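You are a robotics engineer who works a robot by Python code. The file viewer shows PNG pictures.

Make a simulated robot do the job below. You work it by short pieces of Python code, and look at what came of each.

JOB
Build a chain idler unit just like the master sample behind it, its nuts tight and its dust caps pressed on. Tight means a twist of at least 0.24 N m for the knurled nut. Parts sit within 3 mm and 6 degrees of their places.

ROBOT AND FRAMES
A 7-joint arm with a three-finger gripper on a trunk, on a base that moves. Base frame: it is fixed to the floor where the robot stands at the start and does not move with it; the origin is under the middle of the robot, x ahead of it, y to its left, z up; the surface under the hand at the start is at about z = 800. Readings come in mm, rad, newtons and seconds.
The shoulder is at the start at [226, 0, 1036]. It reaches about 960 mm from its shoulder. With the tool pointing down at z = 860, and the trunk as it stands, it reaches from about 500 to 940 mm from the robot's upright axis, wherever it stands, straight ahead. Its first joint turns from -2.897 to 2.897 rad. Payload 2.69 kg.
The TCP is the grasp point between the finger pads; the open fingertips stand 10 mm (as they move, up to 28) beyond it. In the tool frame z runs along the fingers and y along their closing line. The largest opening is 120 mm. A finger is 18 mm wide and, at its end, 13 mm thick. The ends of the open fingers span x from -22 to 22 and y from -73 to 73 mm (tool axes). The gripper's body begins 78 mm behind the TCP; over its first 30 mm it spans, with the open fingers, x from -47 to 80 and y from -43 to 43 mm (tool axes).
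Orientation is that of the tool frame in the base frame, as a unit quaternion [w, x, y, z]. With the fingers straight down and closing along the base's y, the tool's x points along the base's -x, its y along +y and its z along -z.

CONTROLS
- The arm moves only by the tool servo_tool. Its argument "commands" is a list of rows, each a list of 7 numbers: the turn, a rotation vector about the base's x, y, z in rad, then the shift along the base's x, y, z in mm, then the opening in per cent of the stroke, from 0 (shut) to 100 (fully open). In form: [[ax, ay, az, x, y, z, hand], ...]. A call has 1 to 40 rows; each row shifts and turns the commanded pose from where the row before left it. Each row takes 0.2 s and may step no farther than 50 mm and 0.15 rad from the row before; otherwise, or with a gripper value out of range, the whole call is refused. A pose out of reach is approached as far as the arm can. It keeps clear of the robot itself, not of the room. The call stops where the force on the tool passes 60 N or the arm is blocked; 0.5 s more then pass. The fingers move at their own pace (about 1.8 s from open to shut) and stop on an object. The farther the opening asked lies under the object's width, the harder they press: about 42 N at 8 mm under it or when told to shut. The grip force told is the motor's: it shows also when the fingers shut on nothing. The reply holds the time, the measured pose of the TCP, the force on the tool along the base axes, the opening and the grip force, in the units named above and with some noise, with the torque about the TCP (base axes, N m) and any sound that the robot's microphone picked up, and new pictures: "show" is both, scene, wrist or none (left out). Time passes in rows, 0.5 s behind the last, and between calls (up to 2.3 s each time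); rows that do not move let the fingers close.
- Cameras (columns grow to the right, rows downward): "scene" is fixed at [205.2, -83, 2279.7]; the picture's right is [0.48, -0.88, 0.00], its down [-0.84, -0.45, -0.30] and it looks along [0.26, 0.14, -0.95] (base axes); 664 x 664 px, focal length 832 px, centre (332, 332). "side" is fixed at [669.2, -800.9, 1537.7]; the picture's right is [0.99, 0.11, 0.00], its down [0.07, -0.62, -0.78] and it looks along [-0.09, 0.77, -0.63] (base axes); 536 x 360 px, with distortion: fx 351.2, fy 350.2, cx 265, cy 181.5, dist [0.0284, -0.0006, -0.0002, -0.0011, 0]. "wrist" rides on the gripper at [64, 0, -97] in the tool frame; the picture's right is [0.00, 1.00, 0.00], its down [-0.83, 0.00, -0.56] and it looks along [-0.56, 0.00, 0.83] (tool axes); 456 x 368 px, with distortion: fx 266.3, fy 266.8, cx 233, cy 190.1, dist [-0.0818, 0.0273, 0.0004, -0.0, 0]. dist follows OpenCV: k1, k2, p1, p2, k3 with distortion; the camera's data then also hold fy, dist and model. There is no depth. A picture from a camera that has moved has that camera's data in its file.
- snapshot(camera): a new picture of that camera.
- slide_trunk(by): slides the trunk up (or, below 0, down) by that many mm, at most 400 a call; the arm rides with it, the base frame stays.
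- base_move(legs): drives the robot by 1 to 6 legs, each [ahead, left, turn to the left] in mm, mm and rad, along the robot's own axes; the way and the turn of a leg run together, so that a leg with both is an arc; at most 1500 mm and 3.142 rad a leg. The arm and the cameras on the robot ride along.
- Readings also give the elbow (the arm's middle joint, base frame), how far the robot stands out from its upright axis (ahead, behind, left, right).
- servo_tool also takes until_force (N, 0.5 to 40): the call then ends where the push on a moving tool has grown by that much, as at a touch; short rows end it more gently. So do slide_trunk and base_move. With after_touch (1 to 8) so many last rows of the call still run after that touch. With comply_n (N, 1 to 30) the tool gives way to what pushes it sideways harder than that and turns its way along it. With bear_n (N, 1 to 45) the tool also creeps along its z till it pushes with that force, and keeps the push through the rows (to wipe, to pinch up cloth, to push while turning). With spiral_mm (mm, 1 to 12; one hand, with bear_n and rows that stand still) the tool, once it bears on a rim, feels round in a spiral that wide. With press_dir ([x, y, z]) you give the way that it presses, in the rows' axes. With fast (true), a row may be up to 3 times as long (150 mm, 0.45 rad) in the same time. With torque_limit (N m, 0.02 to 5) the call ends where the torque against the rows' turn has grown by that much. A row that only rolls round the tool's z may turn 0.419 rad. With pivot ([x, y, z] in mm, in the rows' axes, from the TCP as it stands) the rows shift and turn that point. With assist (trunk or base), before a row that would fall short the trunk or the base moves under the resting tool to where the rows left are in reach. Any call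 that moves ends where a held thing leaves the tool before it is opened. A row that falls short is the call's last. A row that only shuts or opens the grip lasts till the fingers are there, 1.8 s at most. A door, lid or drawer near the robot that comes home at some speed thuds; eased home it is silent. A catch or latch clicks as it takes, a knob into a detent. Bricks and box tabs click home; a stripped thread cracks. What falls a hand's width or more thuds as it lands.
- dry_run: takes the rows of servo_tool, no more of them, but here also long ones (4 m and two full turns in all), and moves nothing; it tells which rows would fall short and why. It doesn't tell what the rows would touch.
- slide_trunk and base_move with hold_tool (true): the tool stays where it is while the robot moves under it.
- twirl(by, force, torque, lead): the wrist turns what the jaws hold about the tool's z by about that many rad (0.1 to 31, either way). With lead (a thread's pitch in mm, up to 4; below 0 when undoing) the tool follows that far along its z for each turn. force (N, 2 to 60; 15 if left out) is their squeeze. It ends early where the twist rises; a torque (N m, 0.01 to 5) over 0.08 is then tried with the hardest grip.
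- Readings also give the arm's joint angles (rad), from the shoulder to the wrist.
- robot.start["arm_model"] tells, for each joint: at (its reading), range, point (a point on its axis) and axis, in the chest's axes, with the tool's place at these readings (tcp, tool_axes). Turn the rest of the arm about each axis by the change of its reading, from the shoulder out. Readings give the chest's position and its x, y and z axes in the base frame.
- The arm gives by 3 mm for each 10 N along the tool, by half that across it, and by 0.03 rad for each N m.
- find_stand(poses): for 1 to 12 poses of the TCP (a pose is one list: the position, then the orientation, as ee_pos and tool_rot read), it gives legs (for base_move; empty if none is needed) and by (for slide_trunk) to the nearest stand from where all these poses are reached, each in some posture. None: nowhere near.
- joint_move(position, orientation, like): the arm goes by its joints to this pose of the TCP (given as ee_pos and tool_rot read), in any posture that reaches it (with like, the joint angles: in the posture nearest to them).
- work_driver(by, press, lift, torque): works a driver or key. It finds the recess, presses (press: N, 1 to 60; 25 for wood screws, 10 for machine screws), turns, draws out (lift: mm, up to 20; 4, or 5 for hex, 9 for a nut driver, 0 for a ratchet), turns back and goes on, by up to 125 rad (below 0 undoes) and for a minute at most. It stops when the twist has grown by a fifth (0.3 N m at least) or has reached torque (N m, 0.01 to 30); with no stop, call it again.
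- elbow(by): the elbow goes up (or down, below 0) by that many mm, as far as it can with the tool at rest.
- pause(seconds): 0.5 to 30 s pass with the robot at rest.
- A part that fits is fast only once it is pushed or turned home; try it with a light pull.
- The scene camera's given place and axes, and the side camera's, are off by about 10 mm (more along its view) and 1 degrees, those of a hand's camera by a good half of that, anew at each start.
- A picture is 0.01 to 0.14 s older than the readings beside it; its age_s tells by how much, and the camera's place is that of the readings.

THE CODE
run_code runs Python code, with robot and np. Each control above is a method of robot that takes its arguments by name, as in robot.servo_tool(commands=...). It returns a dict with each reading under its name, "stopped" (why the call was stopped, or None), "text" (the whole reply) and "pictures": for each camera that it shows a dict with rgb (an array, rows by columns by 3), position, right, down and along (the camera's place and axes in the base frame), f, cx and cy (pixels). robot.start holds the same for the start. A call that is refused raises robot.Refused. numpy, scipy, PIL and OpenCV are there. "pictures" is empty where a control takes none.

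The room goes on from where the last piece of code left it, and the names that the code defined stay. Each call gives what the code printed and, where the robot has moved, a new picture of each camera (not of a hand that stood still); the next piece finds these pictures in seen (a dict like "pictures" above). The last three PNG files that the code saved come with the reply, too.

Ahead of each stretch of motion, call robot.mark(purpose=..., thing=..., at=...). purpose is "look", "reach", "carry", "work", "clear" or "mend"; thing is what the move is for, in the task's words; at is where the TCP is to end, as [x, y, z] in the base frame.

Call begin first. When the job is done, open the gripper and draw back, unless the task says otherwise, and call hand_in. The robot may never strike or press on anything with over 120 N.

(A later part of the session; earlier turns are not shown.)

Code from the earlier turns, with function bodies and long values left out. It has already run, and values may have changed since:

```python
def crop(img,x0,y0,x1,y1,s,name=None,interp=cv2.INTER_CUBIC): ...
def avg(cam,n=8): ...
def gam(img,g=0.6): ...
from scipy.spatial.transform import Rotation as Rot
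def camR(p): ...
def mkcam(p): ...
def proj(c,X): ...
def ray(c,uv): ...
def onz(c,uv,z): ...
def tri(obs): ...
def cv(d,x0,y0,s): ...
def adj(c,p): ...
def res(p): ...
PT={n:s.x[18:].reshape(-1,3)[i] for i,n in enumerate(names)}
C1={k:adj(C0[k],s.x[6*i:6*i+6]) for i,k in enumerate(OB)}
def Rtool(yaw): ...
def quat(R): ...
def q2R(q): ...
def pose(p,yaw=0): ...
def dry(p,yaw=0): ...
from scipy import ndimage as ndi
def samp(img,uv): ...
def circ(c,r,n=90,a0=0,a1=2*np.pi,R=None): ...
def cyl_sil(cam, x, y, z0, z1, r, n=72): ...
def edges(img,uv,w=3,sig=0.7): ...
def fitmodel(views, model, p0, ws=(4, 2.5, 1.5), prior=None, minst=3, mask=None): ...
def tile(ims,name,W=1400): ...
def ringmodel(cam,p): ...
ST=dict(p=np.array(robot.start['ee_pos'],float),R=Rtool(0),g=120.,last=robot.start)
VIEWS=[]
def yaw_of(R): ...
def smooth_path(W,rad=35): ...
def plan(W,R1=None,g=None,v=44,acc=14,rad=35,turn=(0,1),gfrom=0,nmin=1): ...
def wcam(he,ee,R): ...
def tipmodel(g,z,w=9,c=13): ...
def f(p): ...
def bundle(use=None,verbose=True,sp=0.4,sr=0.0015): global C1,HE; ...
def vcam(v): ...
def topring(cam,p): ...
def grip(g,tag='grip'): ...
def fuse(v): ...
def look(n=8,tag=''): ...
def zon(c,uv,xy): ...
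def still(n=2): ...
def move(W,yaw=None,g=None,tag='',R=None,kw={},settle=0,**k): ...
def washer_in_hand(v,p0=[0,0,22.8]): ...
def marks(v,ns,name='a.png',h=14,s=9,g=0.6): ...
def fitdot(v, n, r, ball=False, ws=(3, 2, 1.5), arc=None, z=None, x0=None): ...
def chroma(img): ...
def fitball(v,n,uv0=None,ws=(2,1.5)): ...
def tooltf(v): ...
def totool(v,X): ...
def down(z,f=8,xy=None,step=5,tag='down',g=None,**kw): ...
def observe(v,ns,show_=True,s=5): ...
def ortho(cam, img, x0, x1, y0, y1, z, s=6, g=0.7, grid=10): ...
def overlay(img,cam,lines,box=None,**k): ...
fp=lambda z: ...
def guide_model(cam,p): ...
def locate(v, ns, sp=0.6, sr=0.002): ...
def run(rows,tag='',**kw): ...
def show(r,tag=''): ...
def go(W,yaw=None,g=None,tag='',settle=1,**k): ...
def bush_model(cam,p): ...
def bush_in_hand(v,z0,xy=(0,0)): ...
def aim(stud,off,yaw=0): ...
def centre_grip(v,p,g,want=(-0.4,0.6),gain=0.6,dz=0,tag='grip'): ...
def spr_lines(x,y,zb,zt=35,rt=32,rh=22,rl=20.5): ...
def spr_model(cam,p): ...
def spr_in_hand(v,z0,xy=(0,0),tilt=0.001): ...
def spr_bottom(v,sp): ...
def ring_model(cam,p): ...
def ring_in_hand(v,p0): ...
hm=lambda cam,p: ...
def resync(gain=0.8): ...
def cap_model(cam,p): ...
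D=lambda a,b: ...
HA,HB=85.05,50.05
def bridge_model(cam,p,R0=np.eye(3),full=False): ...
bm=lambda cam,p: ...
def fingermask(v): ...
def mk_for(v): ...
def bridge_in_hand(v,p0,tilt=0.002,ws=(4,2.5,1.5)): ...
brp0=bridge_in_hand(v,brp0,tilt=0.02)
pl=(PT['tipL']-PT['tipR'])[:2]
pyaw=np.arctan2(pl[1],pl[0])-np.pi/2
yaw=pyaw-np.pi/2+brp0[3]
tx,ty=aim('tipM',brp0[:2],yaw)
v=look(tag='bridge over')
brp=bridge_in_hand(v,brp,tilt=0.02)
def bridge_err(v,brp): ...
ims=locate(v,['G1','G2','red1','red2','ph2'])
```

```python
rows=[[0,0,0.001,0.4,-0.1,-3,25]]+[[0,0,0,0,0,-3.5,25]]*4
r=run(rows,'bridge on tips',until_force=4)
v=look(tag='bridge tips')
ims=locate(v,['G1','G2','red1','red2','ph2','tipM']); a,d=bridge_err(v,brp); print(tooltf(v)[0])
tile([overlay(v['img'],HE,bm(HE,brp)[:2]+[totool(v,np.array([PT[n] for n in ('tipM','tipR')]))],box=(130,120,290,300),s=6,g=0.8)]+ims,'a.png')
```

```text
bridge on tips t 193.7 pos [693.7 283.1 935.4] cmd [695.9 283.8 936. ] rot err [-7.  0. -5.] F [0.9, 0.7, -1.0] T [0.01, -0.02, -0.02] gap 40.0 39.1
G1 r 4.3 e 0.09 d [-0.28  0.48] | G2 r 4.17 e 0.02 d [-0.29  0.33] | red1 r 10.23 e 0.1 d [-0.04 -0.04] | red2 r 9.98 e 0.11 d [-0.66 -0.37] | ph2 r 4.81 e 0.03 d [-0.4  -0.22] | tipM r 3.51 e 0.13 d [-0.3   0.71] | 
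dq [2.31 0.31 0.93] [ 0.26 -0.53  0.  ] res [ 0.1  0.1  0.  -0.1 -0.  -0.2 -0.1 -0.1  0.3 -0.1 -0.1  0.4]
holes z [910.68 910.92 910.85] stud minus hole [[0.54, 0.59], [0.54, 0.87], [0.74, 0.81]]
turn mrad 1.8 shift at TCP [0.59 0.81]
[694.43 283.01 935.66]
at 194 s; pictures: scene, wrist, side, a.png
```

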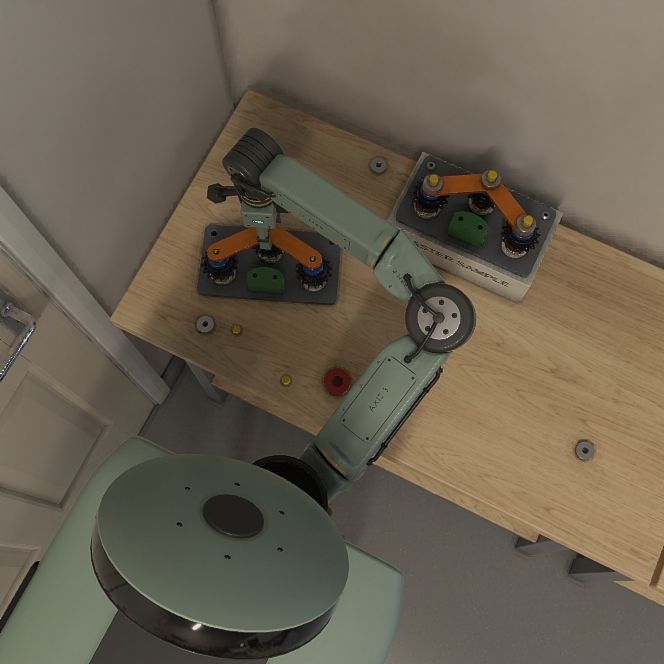

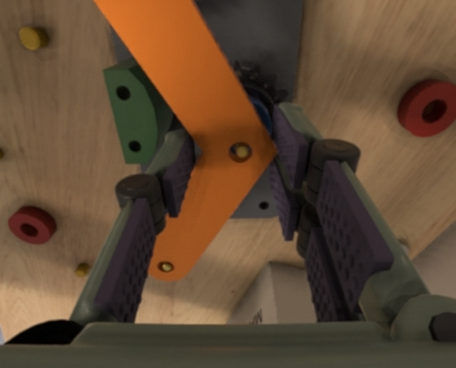

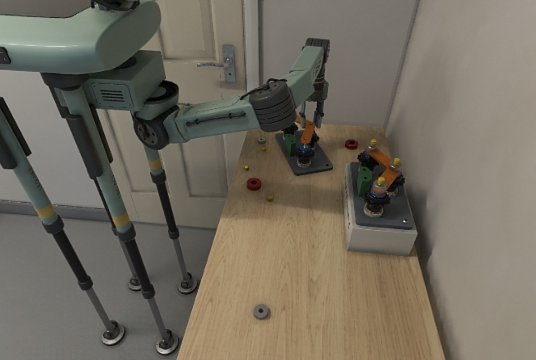

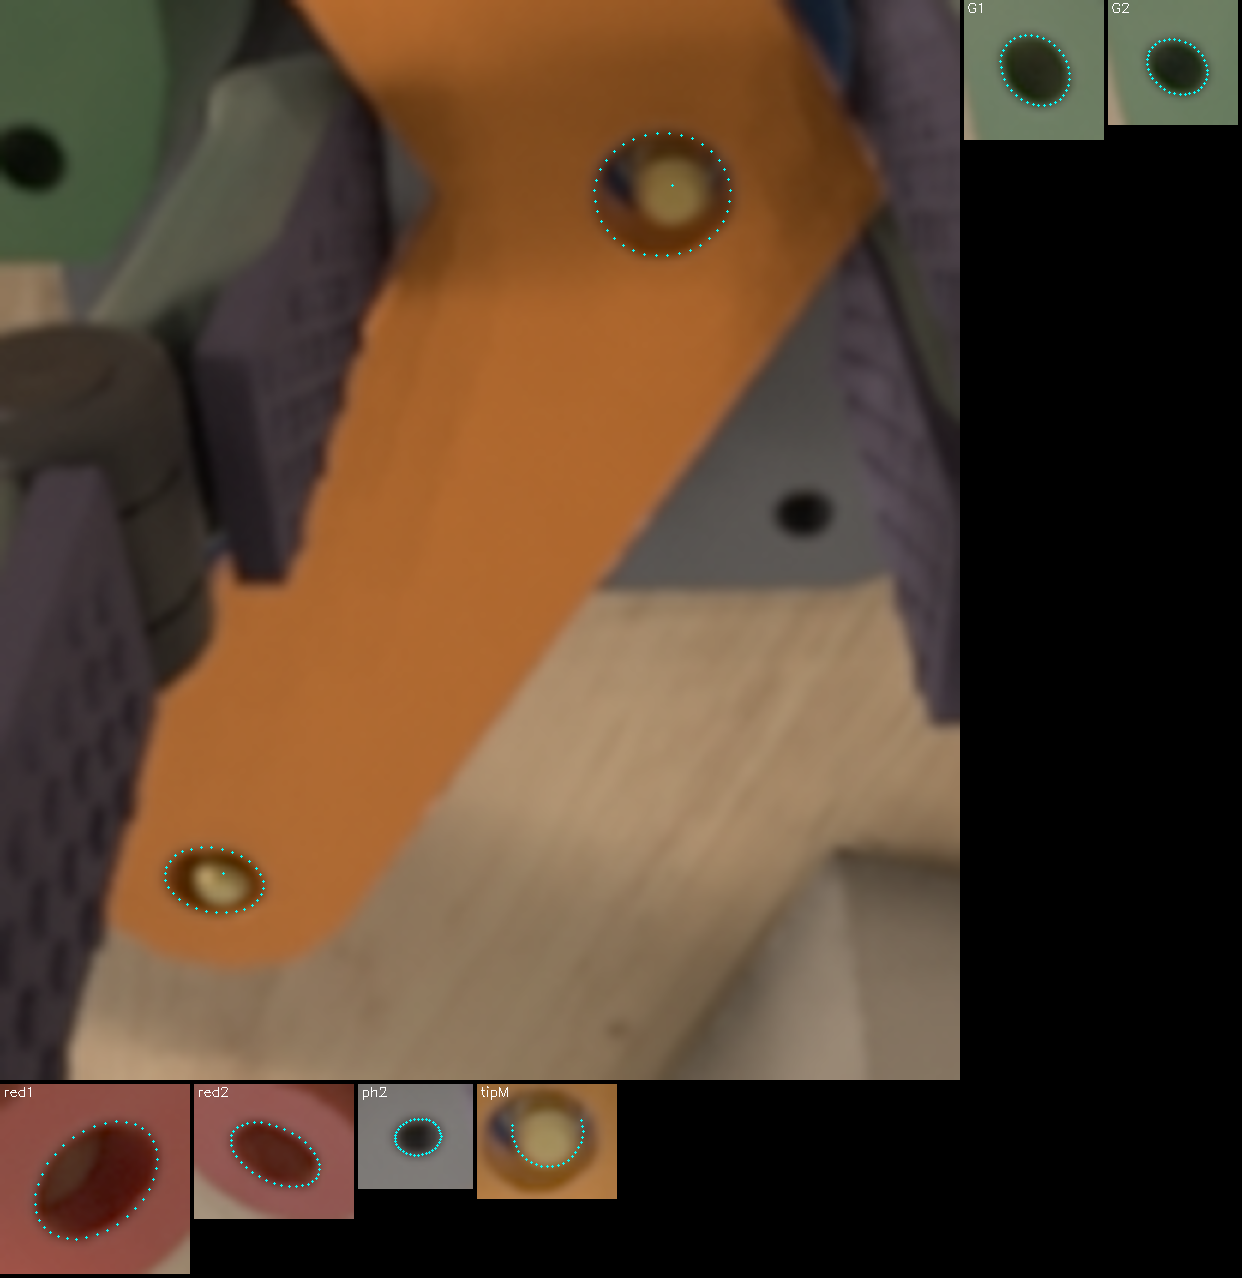

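```python
rows=[[0,0,0.001,0.55,0.45,-1,25]]+[[0,0,0,0,0,-2,25]]*4+[[0,0,0,0,0,-3.4,25]]*5
r=run(rows,'bridge down',until_force=6)
v=look(tag='bridge seated'); brp=bridge_in_hand(v,brp,tilt=0.03)
ims=locate(v,['G1','G2','red1','red2','ph2','tipM']); a,d=bridge_err(v,brp); print(tooltf(v)[0])
```

```text
bridge down t 196.4 pos [695.5 282.2 914.1] cmd [696.5 284.3 914.1] rot err [-4.  1. -6.] F [0.5, 0.7, 1.3] T [0.04, -0.03, -0.01] gap 40.0 39.8
    ["stopped in row 10: the force on the tool changed by as much as was asked; the commanded pose now lies on the row's line, as far along as the tool got"]
bridge [-0.87  4.56 21.67] a,rx,ry mrad [ 5.39 46.78 34.72] 0.23
G1 r 4.27 e 0.09 d [ 0.15 -0.11] | G2 r 4.21 e 0.01 d [ 0.15 -0.26] | red1 r 10.14 e 0.05 d [ 0.41 -0.71] | red2 r 10.03 e 0.1 d [-0.36 -0.57] | ph2 r 4.92 e 0.08 d [ 0.11 -0.79] | tipM r 2.64 e 0.11 d [ 0.38 -1.11] | 
dq [-0.04  0.17  1.73] [-0.18  0.45 -0.16] res [-0.1  0.4 -0.2  0.2  0.   0.   0.  -0.1  0.  -0.1  0.1 -1.2]
holes z [894.77 889.68 889.51] stud minus hole [[-1.7, -0.54], [-1.29, 0.05], [-0.65, -0.07]]
turn mrad 6.9 shift at TCP [-1.29 -0.  ]
[695.52 283.88 914.36]
at 196 s; pictures: scene, wrist, side
```

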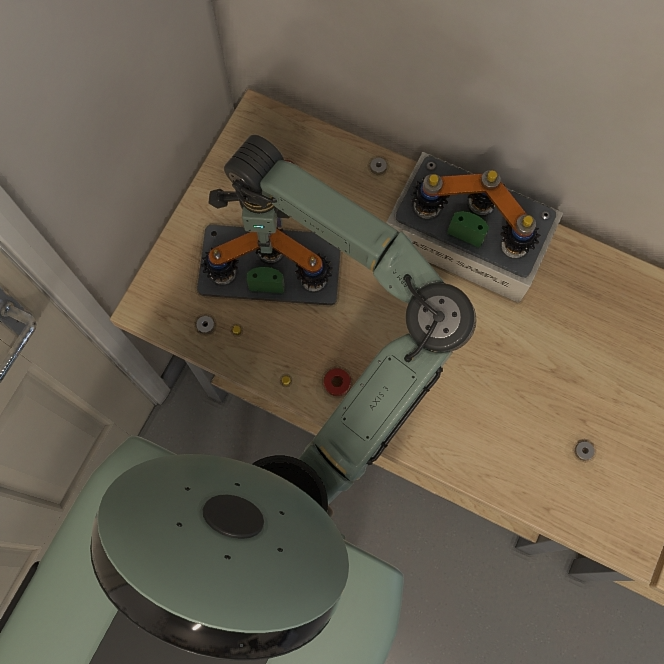

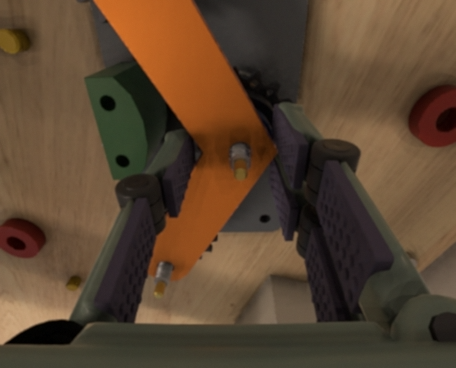

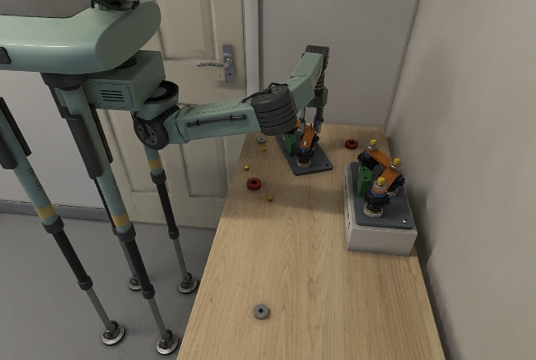

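```python
u=[w for w in VIEWS if w['tag']=='bridge tips'][0]
brp=np.array([-0.47,3.75,21.74,0.00125,-0.0054,0.0016,15.88,5.6,6])
for w in (u,v):
    out=[]
    for L_ in bm(HE,brp)[2:5]:
        uv=proj(HE,L_); e,n,st=edges(chroma(w['img']),uv,3); ok=(uv[:,1]>3)&(st>3)&(mk_for(w)(0,0,uv)>0); d_=((e-uv)*n).sum(1)[ok]
        out.append([np.median(d_[:len(d_)//2]).round(2),np.median(d_[len(d_)//2:]).round(2)])
    print(w['tag'],np.array(out).tolist())
S2={c:avg(c,6) for c in ['scene','side']}
tile([overlay(v['img'],HE,bm(HE,brp)[:5],box=(80,0,300,310),s=3,g=0.8),crop(gam(S2['side']['f32'],0.6),270,112,340,180,10)],'a.png')
```

```text
bridge tips [[-0.1, -0.0], [2.0, 0.9], [-0.3, -0.1]]
bridge seated [[-2.0, -1.8], [2.2, 2.0], [1.05, -0.2]]
at 196 s; pictures: a.png
```

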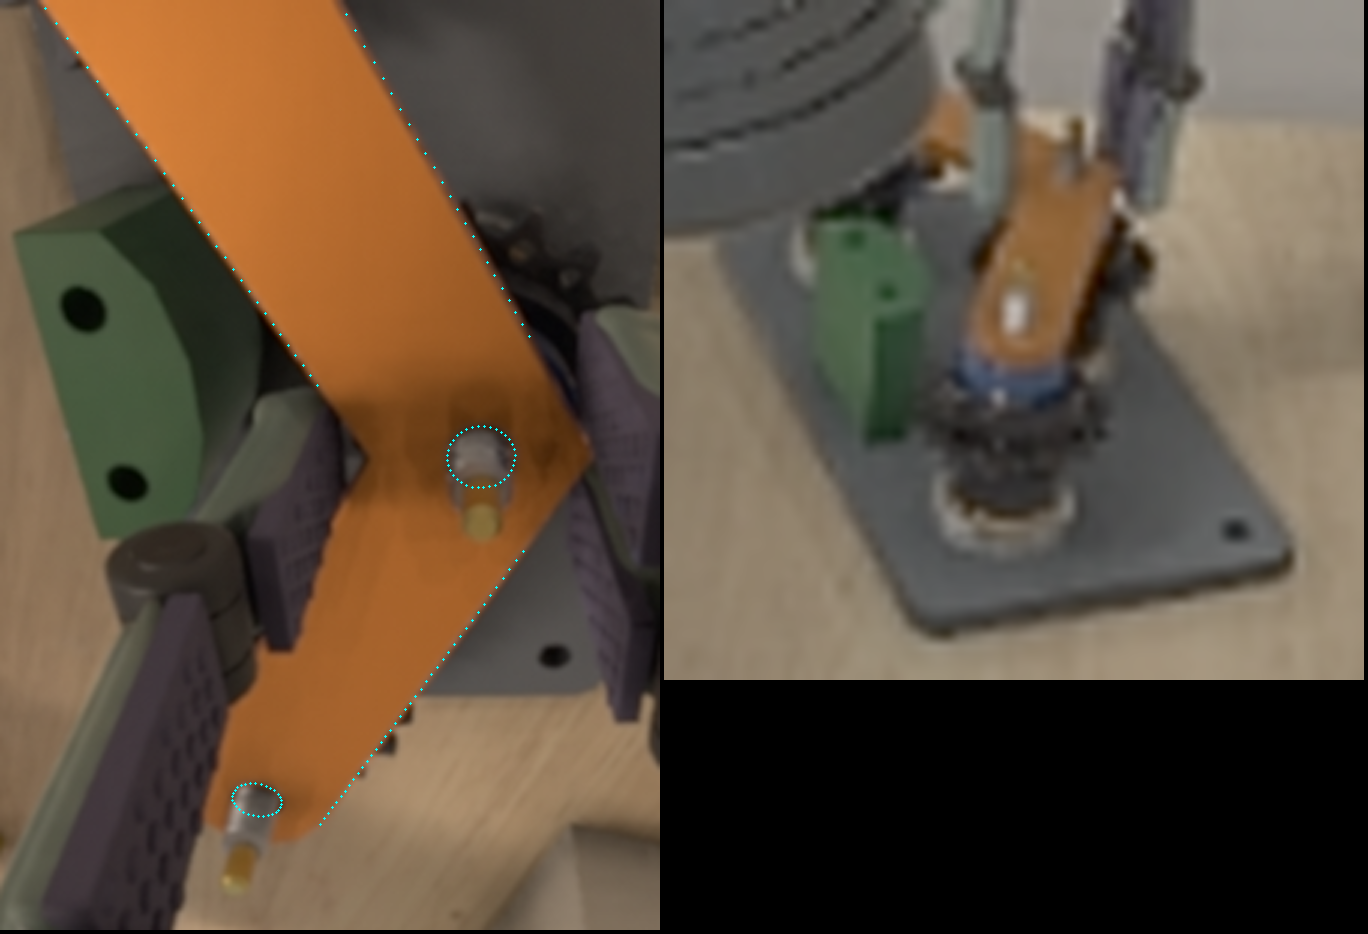

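```python
robot.mark(purpose='clear',thing='bridge',at=[696,284,965])
r=grip(52,'release'); resync()
import matplotlib; matplotlib.use('Agg'); import matplotlib.pyplot as plt
fig,ax=plt.subplots(2,1,figsize=(13,7)); ims=[]
for k,(tag,st) in enumerate([('w1 seated R','tipR'),('w2 seated M','tipM')]):
    u=[w for w in VIEWS if w['tag']==tag][0]; c=vcam(u); zs=np.arange(878,917,0.05)
    X=np.stack([np.full_like(zs,PT[st][0]-5),np.full_like(zs,PT[st][1]),zs],-1)
    pr=np.mean([samp(u['img'],proj(c,X+[0.2*abs(dy),dy,0])).mean(-1) for dy in np.arange(-2,1.1,.25)],0)
    ax[k].plot(zs,pr); ax[k].grid(); ax[k].set_xticks(np.arange(878,917,1.5))
    ims.append(overlay(u['img'],c,[np.array([[PT[st][0],PT[st][1]+dy,z] for z in (885,890,895,900,905,910) for dy in (-6.5,6.5)])],box=(195,205,275,330),s=7,g=0.9))
plt.savefig('b.png'); tile(ims,'a.png')
```

```text
release t 197.0 pos [695.5 282.2 914.1] cmd [696.5 284.3 914.1] rot err [-4.  1. -6.] F [-0.6, 0.4, -0.2] T [0.02, -0.03, 0.01] gap 51.9 0.0
    ['mean force: [0.29, -0.18, -0.22]']
Traceback (most recent call last):
  File "code81", line 4, in <module>
    import matplotlib; matplotlib.use('Agg'); import matplotlib.pyplot as plt
    ^^^^^^^^^^^^^^^^^
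ModuleNotFoundError: No module named 'matplotlib'
at 197 s; pictures: scene, wrist, side
```

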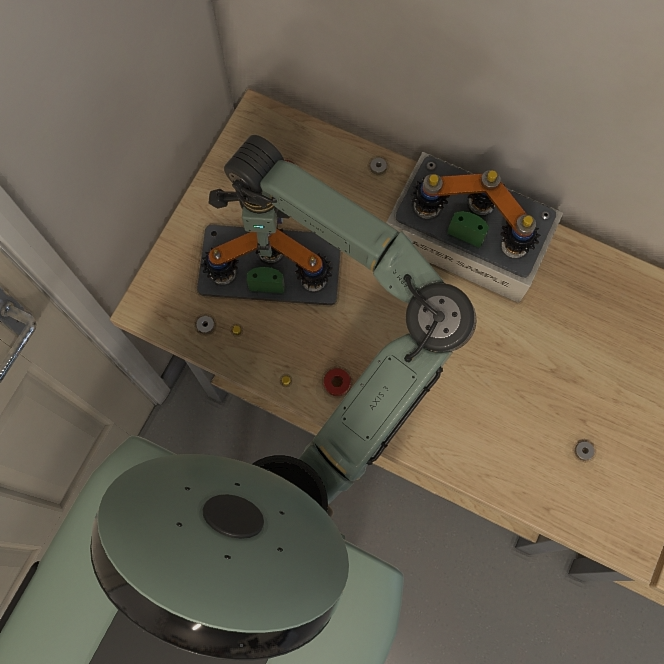

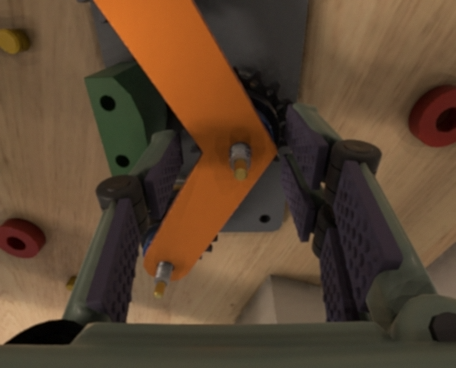

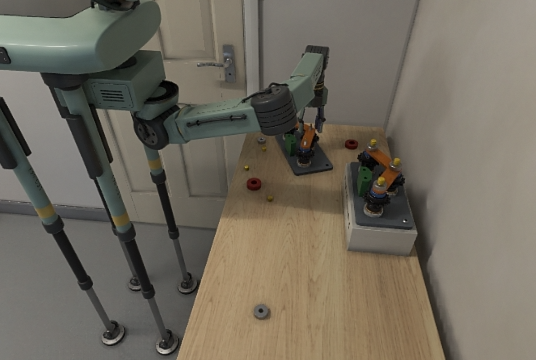

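```python
ims=[]
for k,(tag,st) in enumerate([('w1 seated R','tipR'),('w2 seated M','tipM')]):
    u=[w for w in VIEWS if w['tag']==tag][0]; c=vcam(u); zs=np.arange(888,903,0.05)
    X=np.stack([np.full_like(zs,PT[st][0]-5),np.full_like(zs,PT[st][1]),zs],-1)
    pr=np.mean([samp(u['img'],proj(c,X+[0.2*abs(dy),dy,0])).mean(-1) for dy in np.arange(-2,1.1,.25)],0)
    pr=pr-ndi.gaussian_filter1d(pr,20,mode='nearest'); ps=np.arange(0.8,4,0.02); A=[abs((pr*np.hanning(len(zs))*np.exp(2j*np.pi*zs/p_)).sum()) for p_ in ps]
    print(tag,'pitch',ps[np.argmax(A)],np.max(A),np.median(A))
    ims.append(overlay(u['img'],c,[np.array([[PT[st][0],PT[st][1]+dy,z] for z in (885,890,895,900,905,910) for dy in (-6.5,6.5)])],box=(195,205,275,330),s=7,g=0.9))
tile(ims,'a.png')
v=look(tag='bridge released'); ims=locate(v,['G1','G2','ph2','red2'])
# master: heights of nut, cap
u=[w for w in VIEWS if w['tag']=='blue2 at'][0]
tile([crop(gam(u['img'],0.7),30,105,135,205,7),crop(gam([w for w in VIEWS if w['tag']=='wash3 at'][0]['img'],0.7),55,0,175,75,6)],'b.png',W=1600)
```

```text
w1 seated R pitch 3.400000000000002 298.3591568393391 244.0592170752333
w2 seated M pitch 3.120000000000002 469.48518644588285 332.8291674699384
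G1 r 4.27 e 0.09 d [ 0.16 -0.16] | G2 r 4.24 e 0.02 d [ 0.17 -0.31] | ph2 r 4.94 e 0.08 d [ 0.12 -0.78] | red2 r 10.01 e 0.09 d [-0.43 -0.64] | 
dq [ 1.05 -0.05  1.26] [-0.2   0.2  -0.12] res [-0.   0.1 -0.1 -0.1  0.1 -0.2  0.1 -0. ]
at 197 s; pictures: a.png, b.png
```

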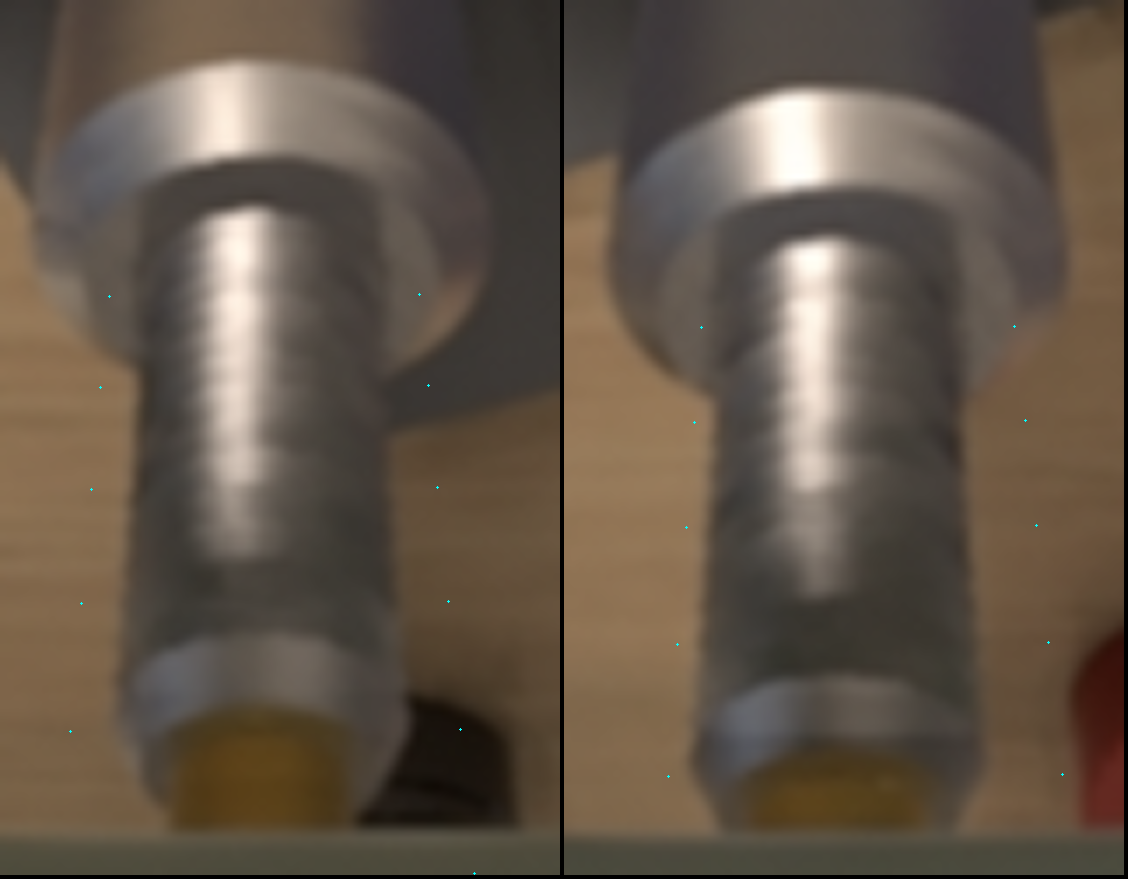

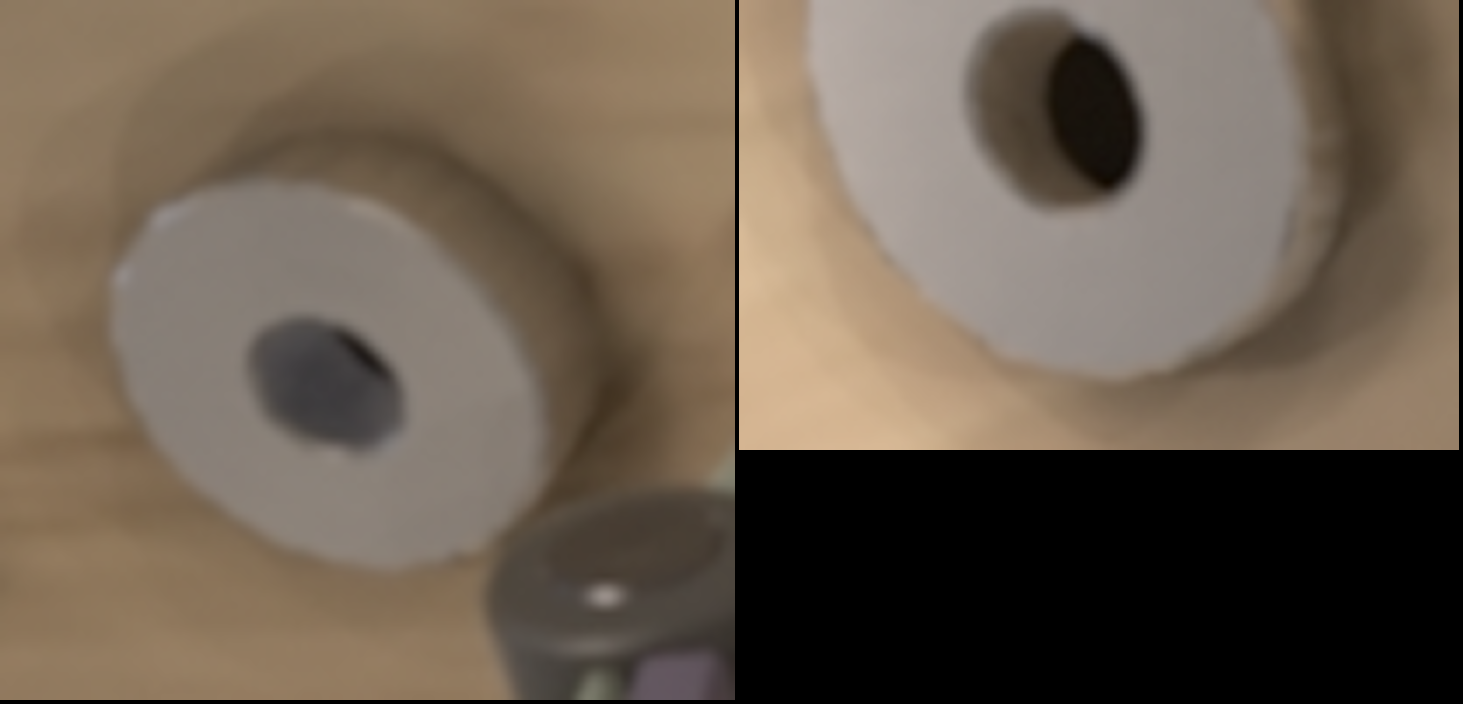

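```python
tile([crop(gam(S2['scene']['f32'],0.7),180,0,330,150,5),crop(gam(S2['side']['f32'],0.7),360,0,440,160,5)],'a.png')
u=[w for w in VIEWS if w['tag']=='sprC at'][0]
print('back edge',onz(vcam(u),np.array([[150,264.5],[280,264.]]),800.2))
u=[w for w in VIEWS if w['tag']=='blue1 at'][0]
print('back edge',onz(vcam(u),np.array([[150,302],[280,303.]]),800.2),'left edge',onz(vcam(u),np.array([[405,0],[372,140.]]),800.2))
tile([crop(gam(u['img'],0.7),0,0,456,368,2)],'b.png')
```

```text
back edge [[994.11 123.62 800.2 ]
 [993.74 242.65 800.2 ]]
back edge [[992.92 346.91 800.2 ]
 [994.91 457.23 800.2 ]] left edge [[784.68 491.53 800.2 ]
 [848.   493.91 800.2 ]]
at 197 s; pictures: a.png, b.png
```

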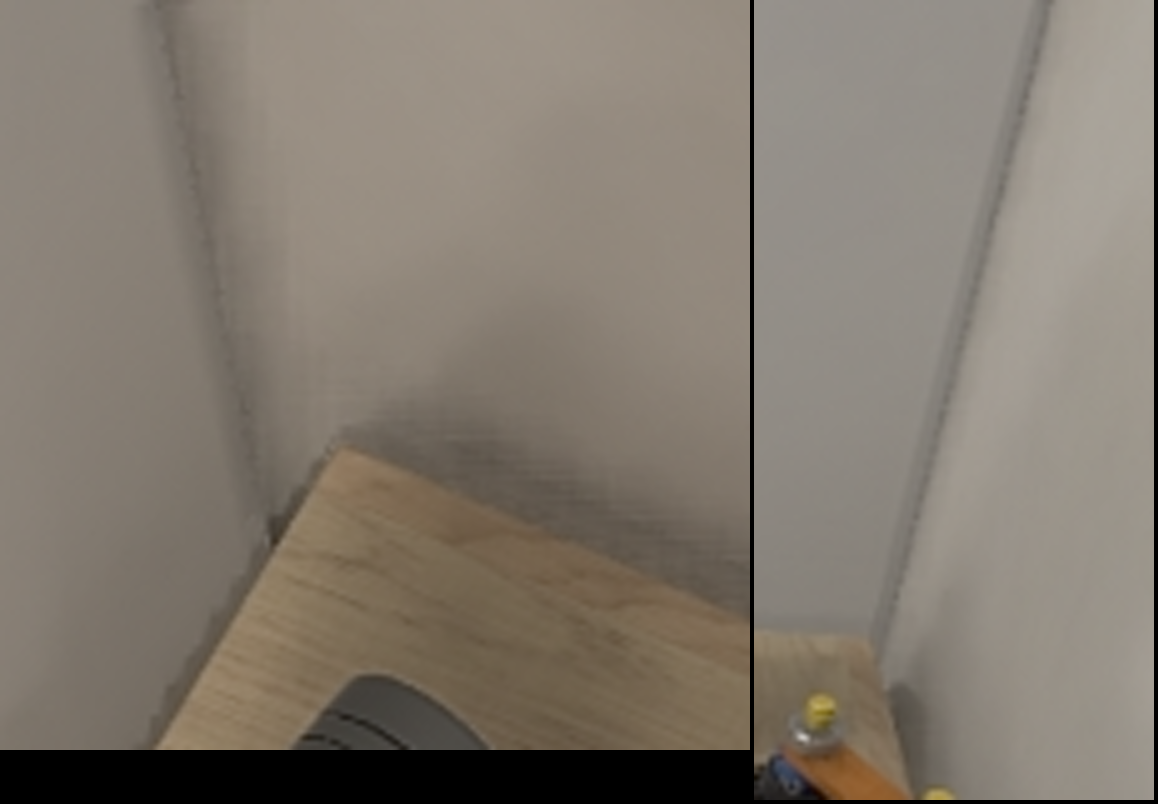

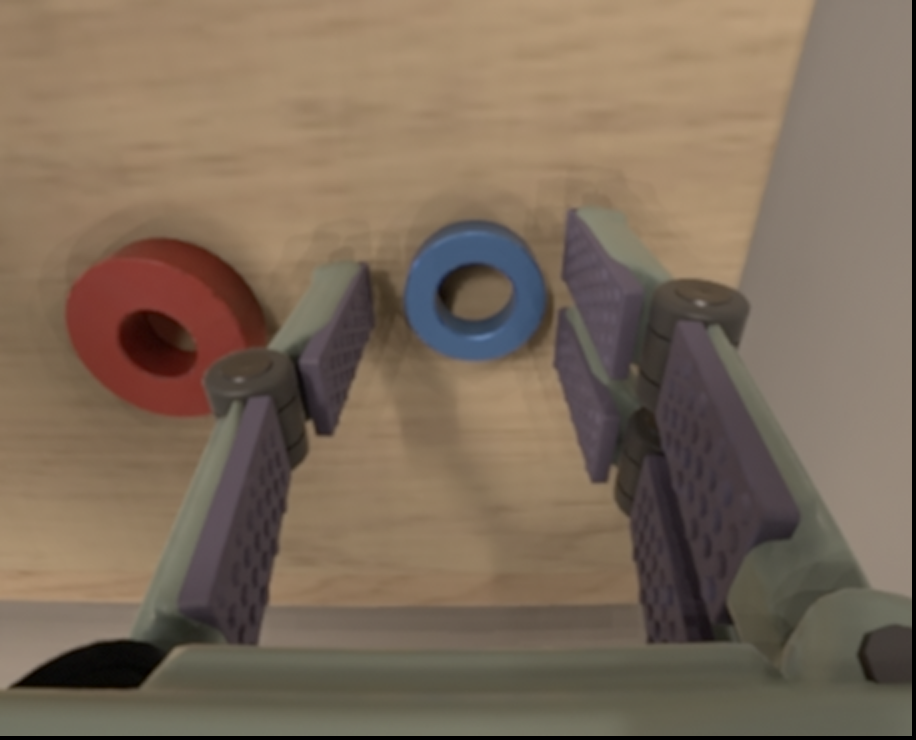

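```python
def line2d(cam,uvs):
    out=[]
    for uv in uvs:
        d=ray(cam,np.array(uv,float))[:2]; out.append(d/np.linalg.norm(d))
    print(np.degrees(np.arctan2(np.array(out)[:,1],np.array(out)[:,0]))); return cam['t'][:2],np.mean(out,0)
a_,da=line2d(C1['scene'],[(180+178/5,90/5),(180+220/5,300/5),(180+262/5,495/5)])
b_,db=line2d(C1['side'],[(360+(1030-754)/5,75/5),(360+(945-754)/5,410/5),(360+(895-754)/5,610/5)])
s_=np.linalg.solve(np.stack([da,-db],1),b_-a_); print(a_+s_[0]*da)
```

```text
[38.61 38.66 38.63]
[75.41 75.35 75.29]
[1028.77  565.05]
at 197 s; pictures: none, as the robot has not moved
```

```python
x,y=PT['nutA'][:2]; print(PT['nutA'])
ST['R']=Rot.from_rotvec([-0.004,0.0,-0.005]).as_matrix()@ST['R']
robot.mark(purpose='reach',thing='knurled nut',at=[x,y,831])
r=go([[*ST['p'][:2],968],[800,240,960],[x-6,y+2,900],[x,y,868],[x,y,834]],yaw=0,g=44,tag='to nutA',rad=[20,40,25,12],settle=1,turn=(0.15,0.65),gfrom=0.2)
v=look(tag='nutA at')
def nut_model(cam,p):
    x,y,z,ro,ri,H=p
    return [circ([x,y,z],ri,36),circ([x,y,z],ro,40,np.pi*.55,np.pi*1.45),circ([x,y,z],ro,24,-np.pi*.3,np.pi*.3),circ([x,y,z+H],ri,14,np.pi*.7,np.pi*1.3)]
q=totool(v,PT['nutA'])
npar,e,E=fitmodel([(HE,v['img'])],lambda c,p:nut_model(c,p)[:2],[*q,16,5.5,10],prior=[3,3,.5,1,.3,1],ws=(5,2.5,1.5))
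npar,e,E=fitmodel([(HE,v['img'])],nut_model,npar,prior=[3,3,.5,1,.3,2],ws=(2,1.5)); print(npar,e,q)
tile([overlay(v['img'],HE,nut_model(0,npar),box=(160,80,310,210),s=7,g=0.7)],'a.png')
```

```text
[951.5  181.16 810.29]
to nutA t 201.4 pos [951.  180.  834.4] cmd [951.5 181.2 834. ] rot err [-2.  0.  8.] F [-0.2, -0.2, 0.0] T [-0.01, 0.01, -0.01] gap 44.0 0.0
[-0.74  0.96 23.61 15.91  5.33 10.74] 0.19279610937274713 [-0.46  1.14 23.61]
at 201 s; pictures: scene, wrist, side, a.png
```

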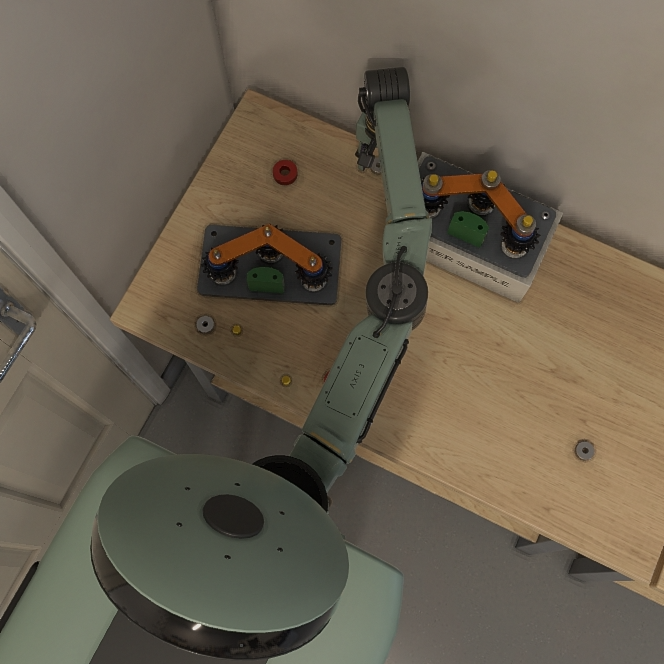

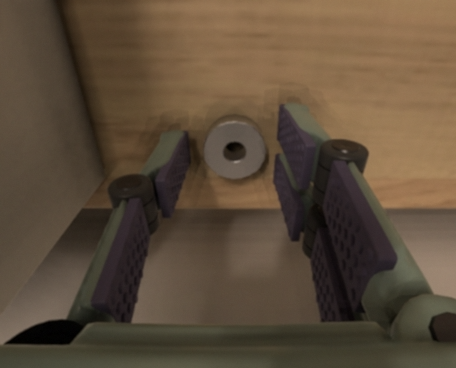

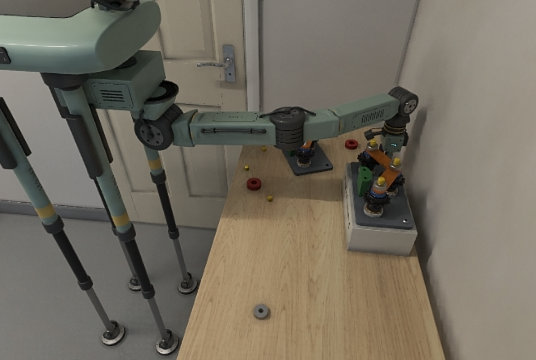

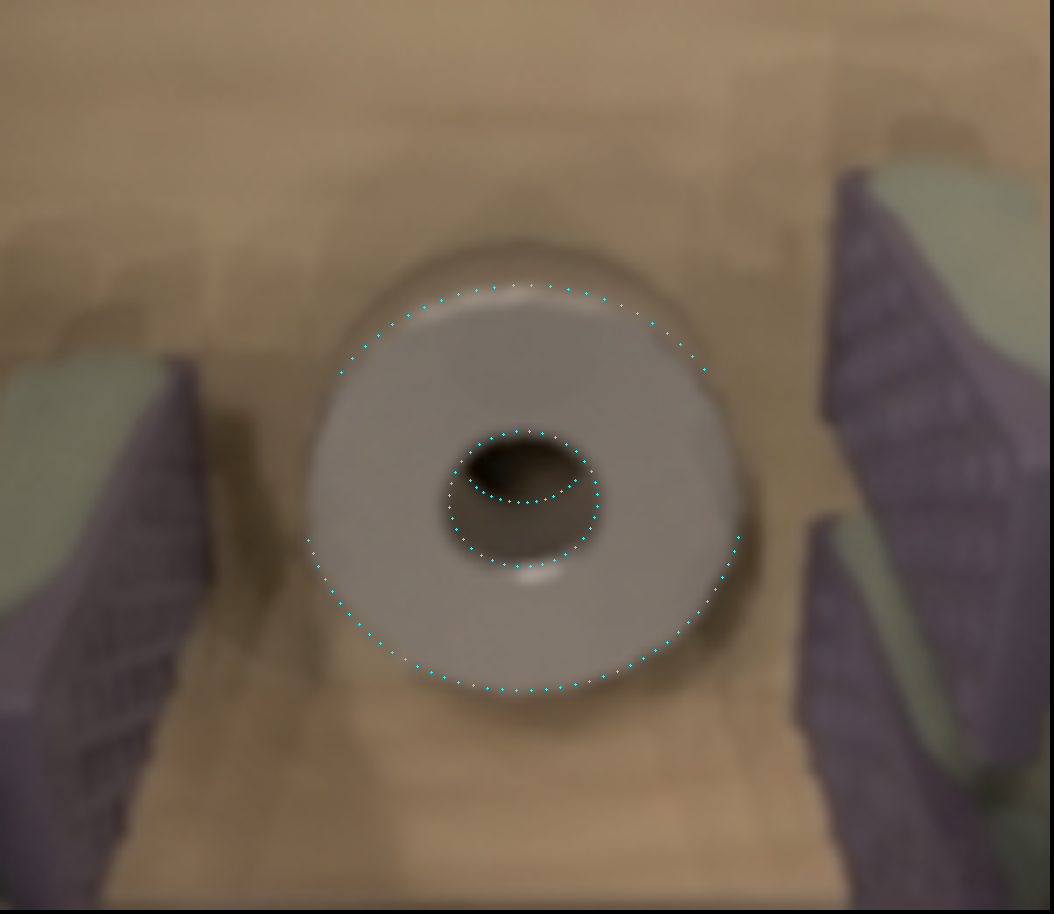

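```python
ST['R']=Rot.from_rotvec([0,0,0.006]).as_matrix()@ST['R']
r=centre_grip(v,npar,22,want=(-0.3,0.4),gain=0.6,dz=-3)
def nut_in_hand(v,p0,zs=1.5,parts=(0,1,2,3)):
    mk=lambda cam,L,uv:(np.abs(L[:,1]-p0[1])<14)*1.
    m=lambda c,p:[nut_model(c,[*p,15.95,5.35,10.8])[i] for i in parts]
    p,e,E=fitmodel([(HE,v['img'])],m,p0[:3],prior=[3,3,zs],ws=(3,2,1.5),mask=mk); print('nut',p,round(e,2)); return np.r_[p,15.95,5.35,10.8]
v=look(tag='nutA gripped'); npar=nut_in_hand(v,[-0.3,0.3,v['ee'][2]-810.5]); zpick=v['ee'][2]; print(zpick)
assert 28<r['finger_gap']<33 and npar[2]<23.5
off=npar[:2].copy(); BIAS=np.array([1.0,0.6]); tx,ty=aim('tipM',off)
robot.mark(purpose='carry',thing='knurled nut',at=[tx,ty,930])
r=go([[*ST['p'][:2],866],[860,222,972],[tx,ty,976],[tx,ty,954]],yaw=0,tag='nut to M',rad=[18,45,18],settle=0)
v=look(tag='n1 over M'); npar=nut_in_hand(v,npar)
ims=locate(v,['G2','tipR','ph1']); tt=totool(v,PT['tipM']); print(tt,tooltf(v)[0])
tile([overlay(v['img'],HE,nut_model(0,npar)+[totool(v,np.array([PT[n] for n in PT]))],box=(0,0,456,368),s=3,g=0.7)],'a.png',W=1600)
```

```text
grip t 202.5 pos [950.  179.6 832. ] cmd [951.8 181.5 831. ] rot err [-2. -0. -0.] F [0.3, -0.9, 0.5] T [0.03, 0.02, -0.03] gap 31.3 34.4
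nut [-0.41  0.21 21.15] 0.2
832.3002067979321
nut to M t 205.1 pos [698.2 283.6 954.3] cmd [699.2 285.1 954. ] rot err [-0.  8. -2.] F [0.8, -0.7, -0.7] T [0.04, -0.01, 0.02] gap 31.3 33.5
nut [-0.68  0.18 21.57] 0.24
G2 r 4.36 e 0.1 d [-0.55  0.35] | tipR r 2.97 e 0.1 d [-0.47  0.36] | ph1 r 5.25 e 0.09 d [-0.49  0.12] | 
dq [ 0.1  -0.46  0.23] [ 0.42 -0.27  0.15] res [-0.1  0.2 -0.  -0.1  0.1  0. ]
[-0.04  1.58 41.11] [698.84 283.17 954.25]
at 205 s; pictures: scene, wrist, side, a.png
```

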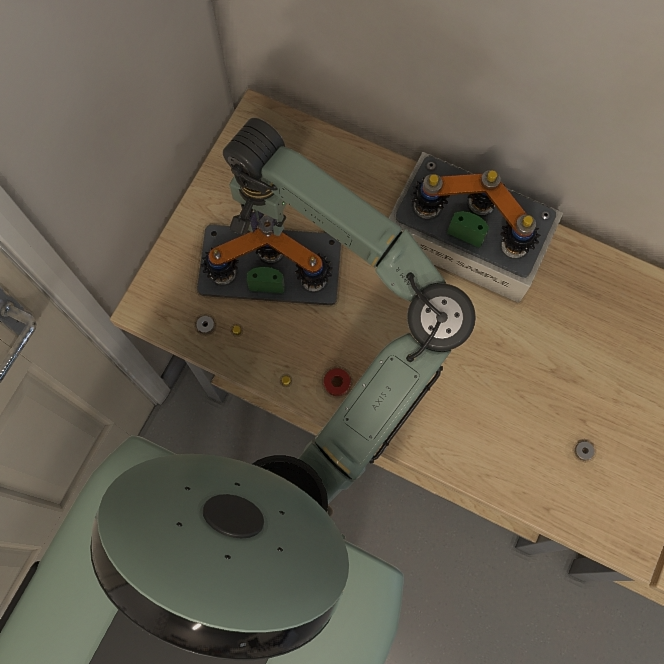

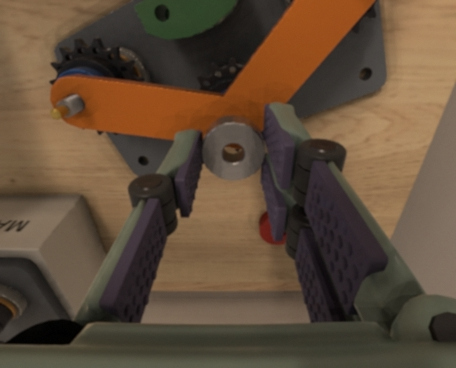

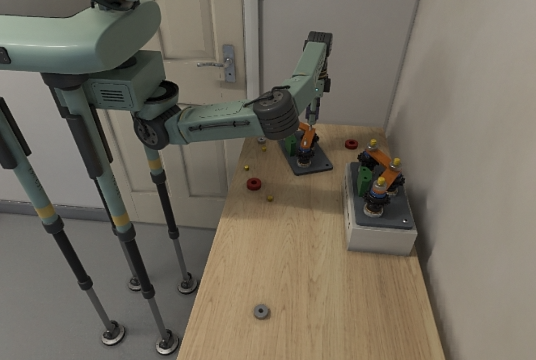

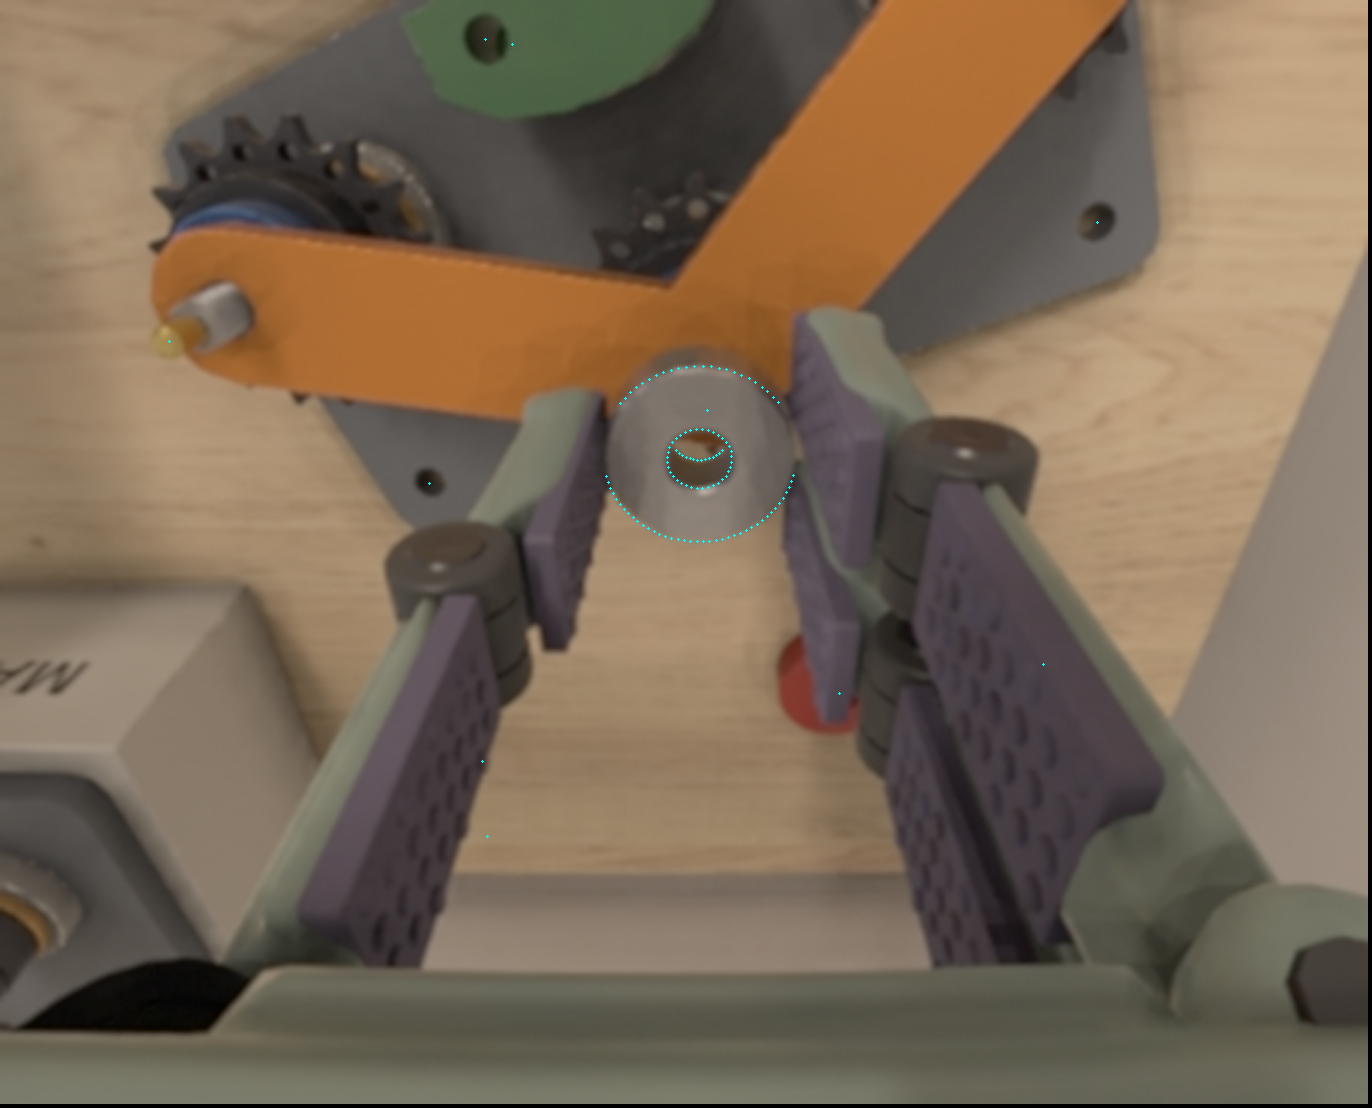

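```python
g_=ST['g']/1.2
r=run([[0,-0.004,0,-0.3,0.5,-2,g_]]+[[0,0,0,0,0,-3,g_]]*4,'nut on tip',until_force=4)
v=look(tag='n1 tip M')
ims=locate(v,['G2','tipR','ph1','ph2']); tt=totool(v,PT['tipM']); print(tt,tooltf(v)[0],npar[:3])
tile([overlay(v['img'],HE,nut_model(0,npar)+[totool(v,np.array([PT['tipM']]))],box=(180,100,290,200),s=8,g=0.7)],'a.png',W=1600)
```

```text
nut on tip t 206.6 pos [697.1 285.7 940. ] cmd [698.9 285.6 940. ] rot err [2. 0. 0.] F [0.2, 0.8, -0.5] T [0.0, 0.03, 0.0] gap 31.3 33.7
G2 r 4.41 e 0.09 d [0.22 0.31] | tipR r 3.03 e 0.07 d [0.19 0.28] | ph1 r 5.26 e 0.09 d [0.3  0.27] | ph2 r 5.03 e 0.07 d [0.35 0.1 ] | 
dq [0.07 0.44 0.27] [-0.2  -0.27 -0.01] res [-0.1  0.  -0.  -0.  -0.  -0.   0.1 -0.1]
[-1.4  -0.18 26.38] [697.14 284.83 939.51] [-0.68  0.18 21.57]
at 207 s; pictures: scene, wrist, side, a.png
```

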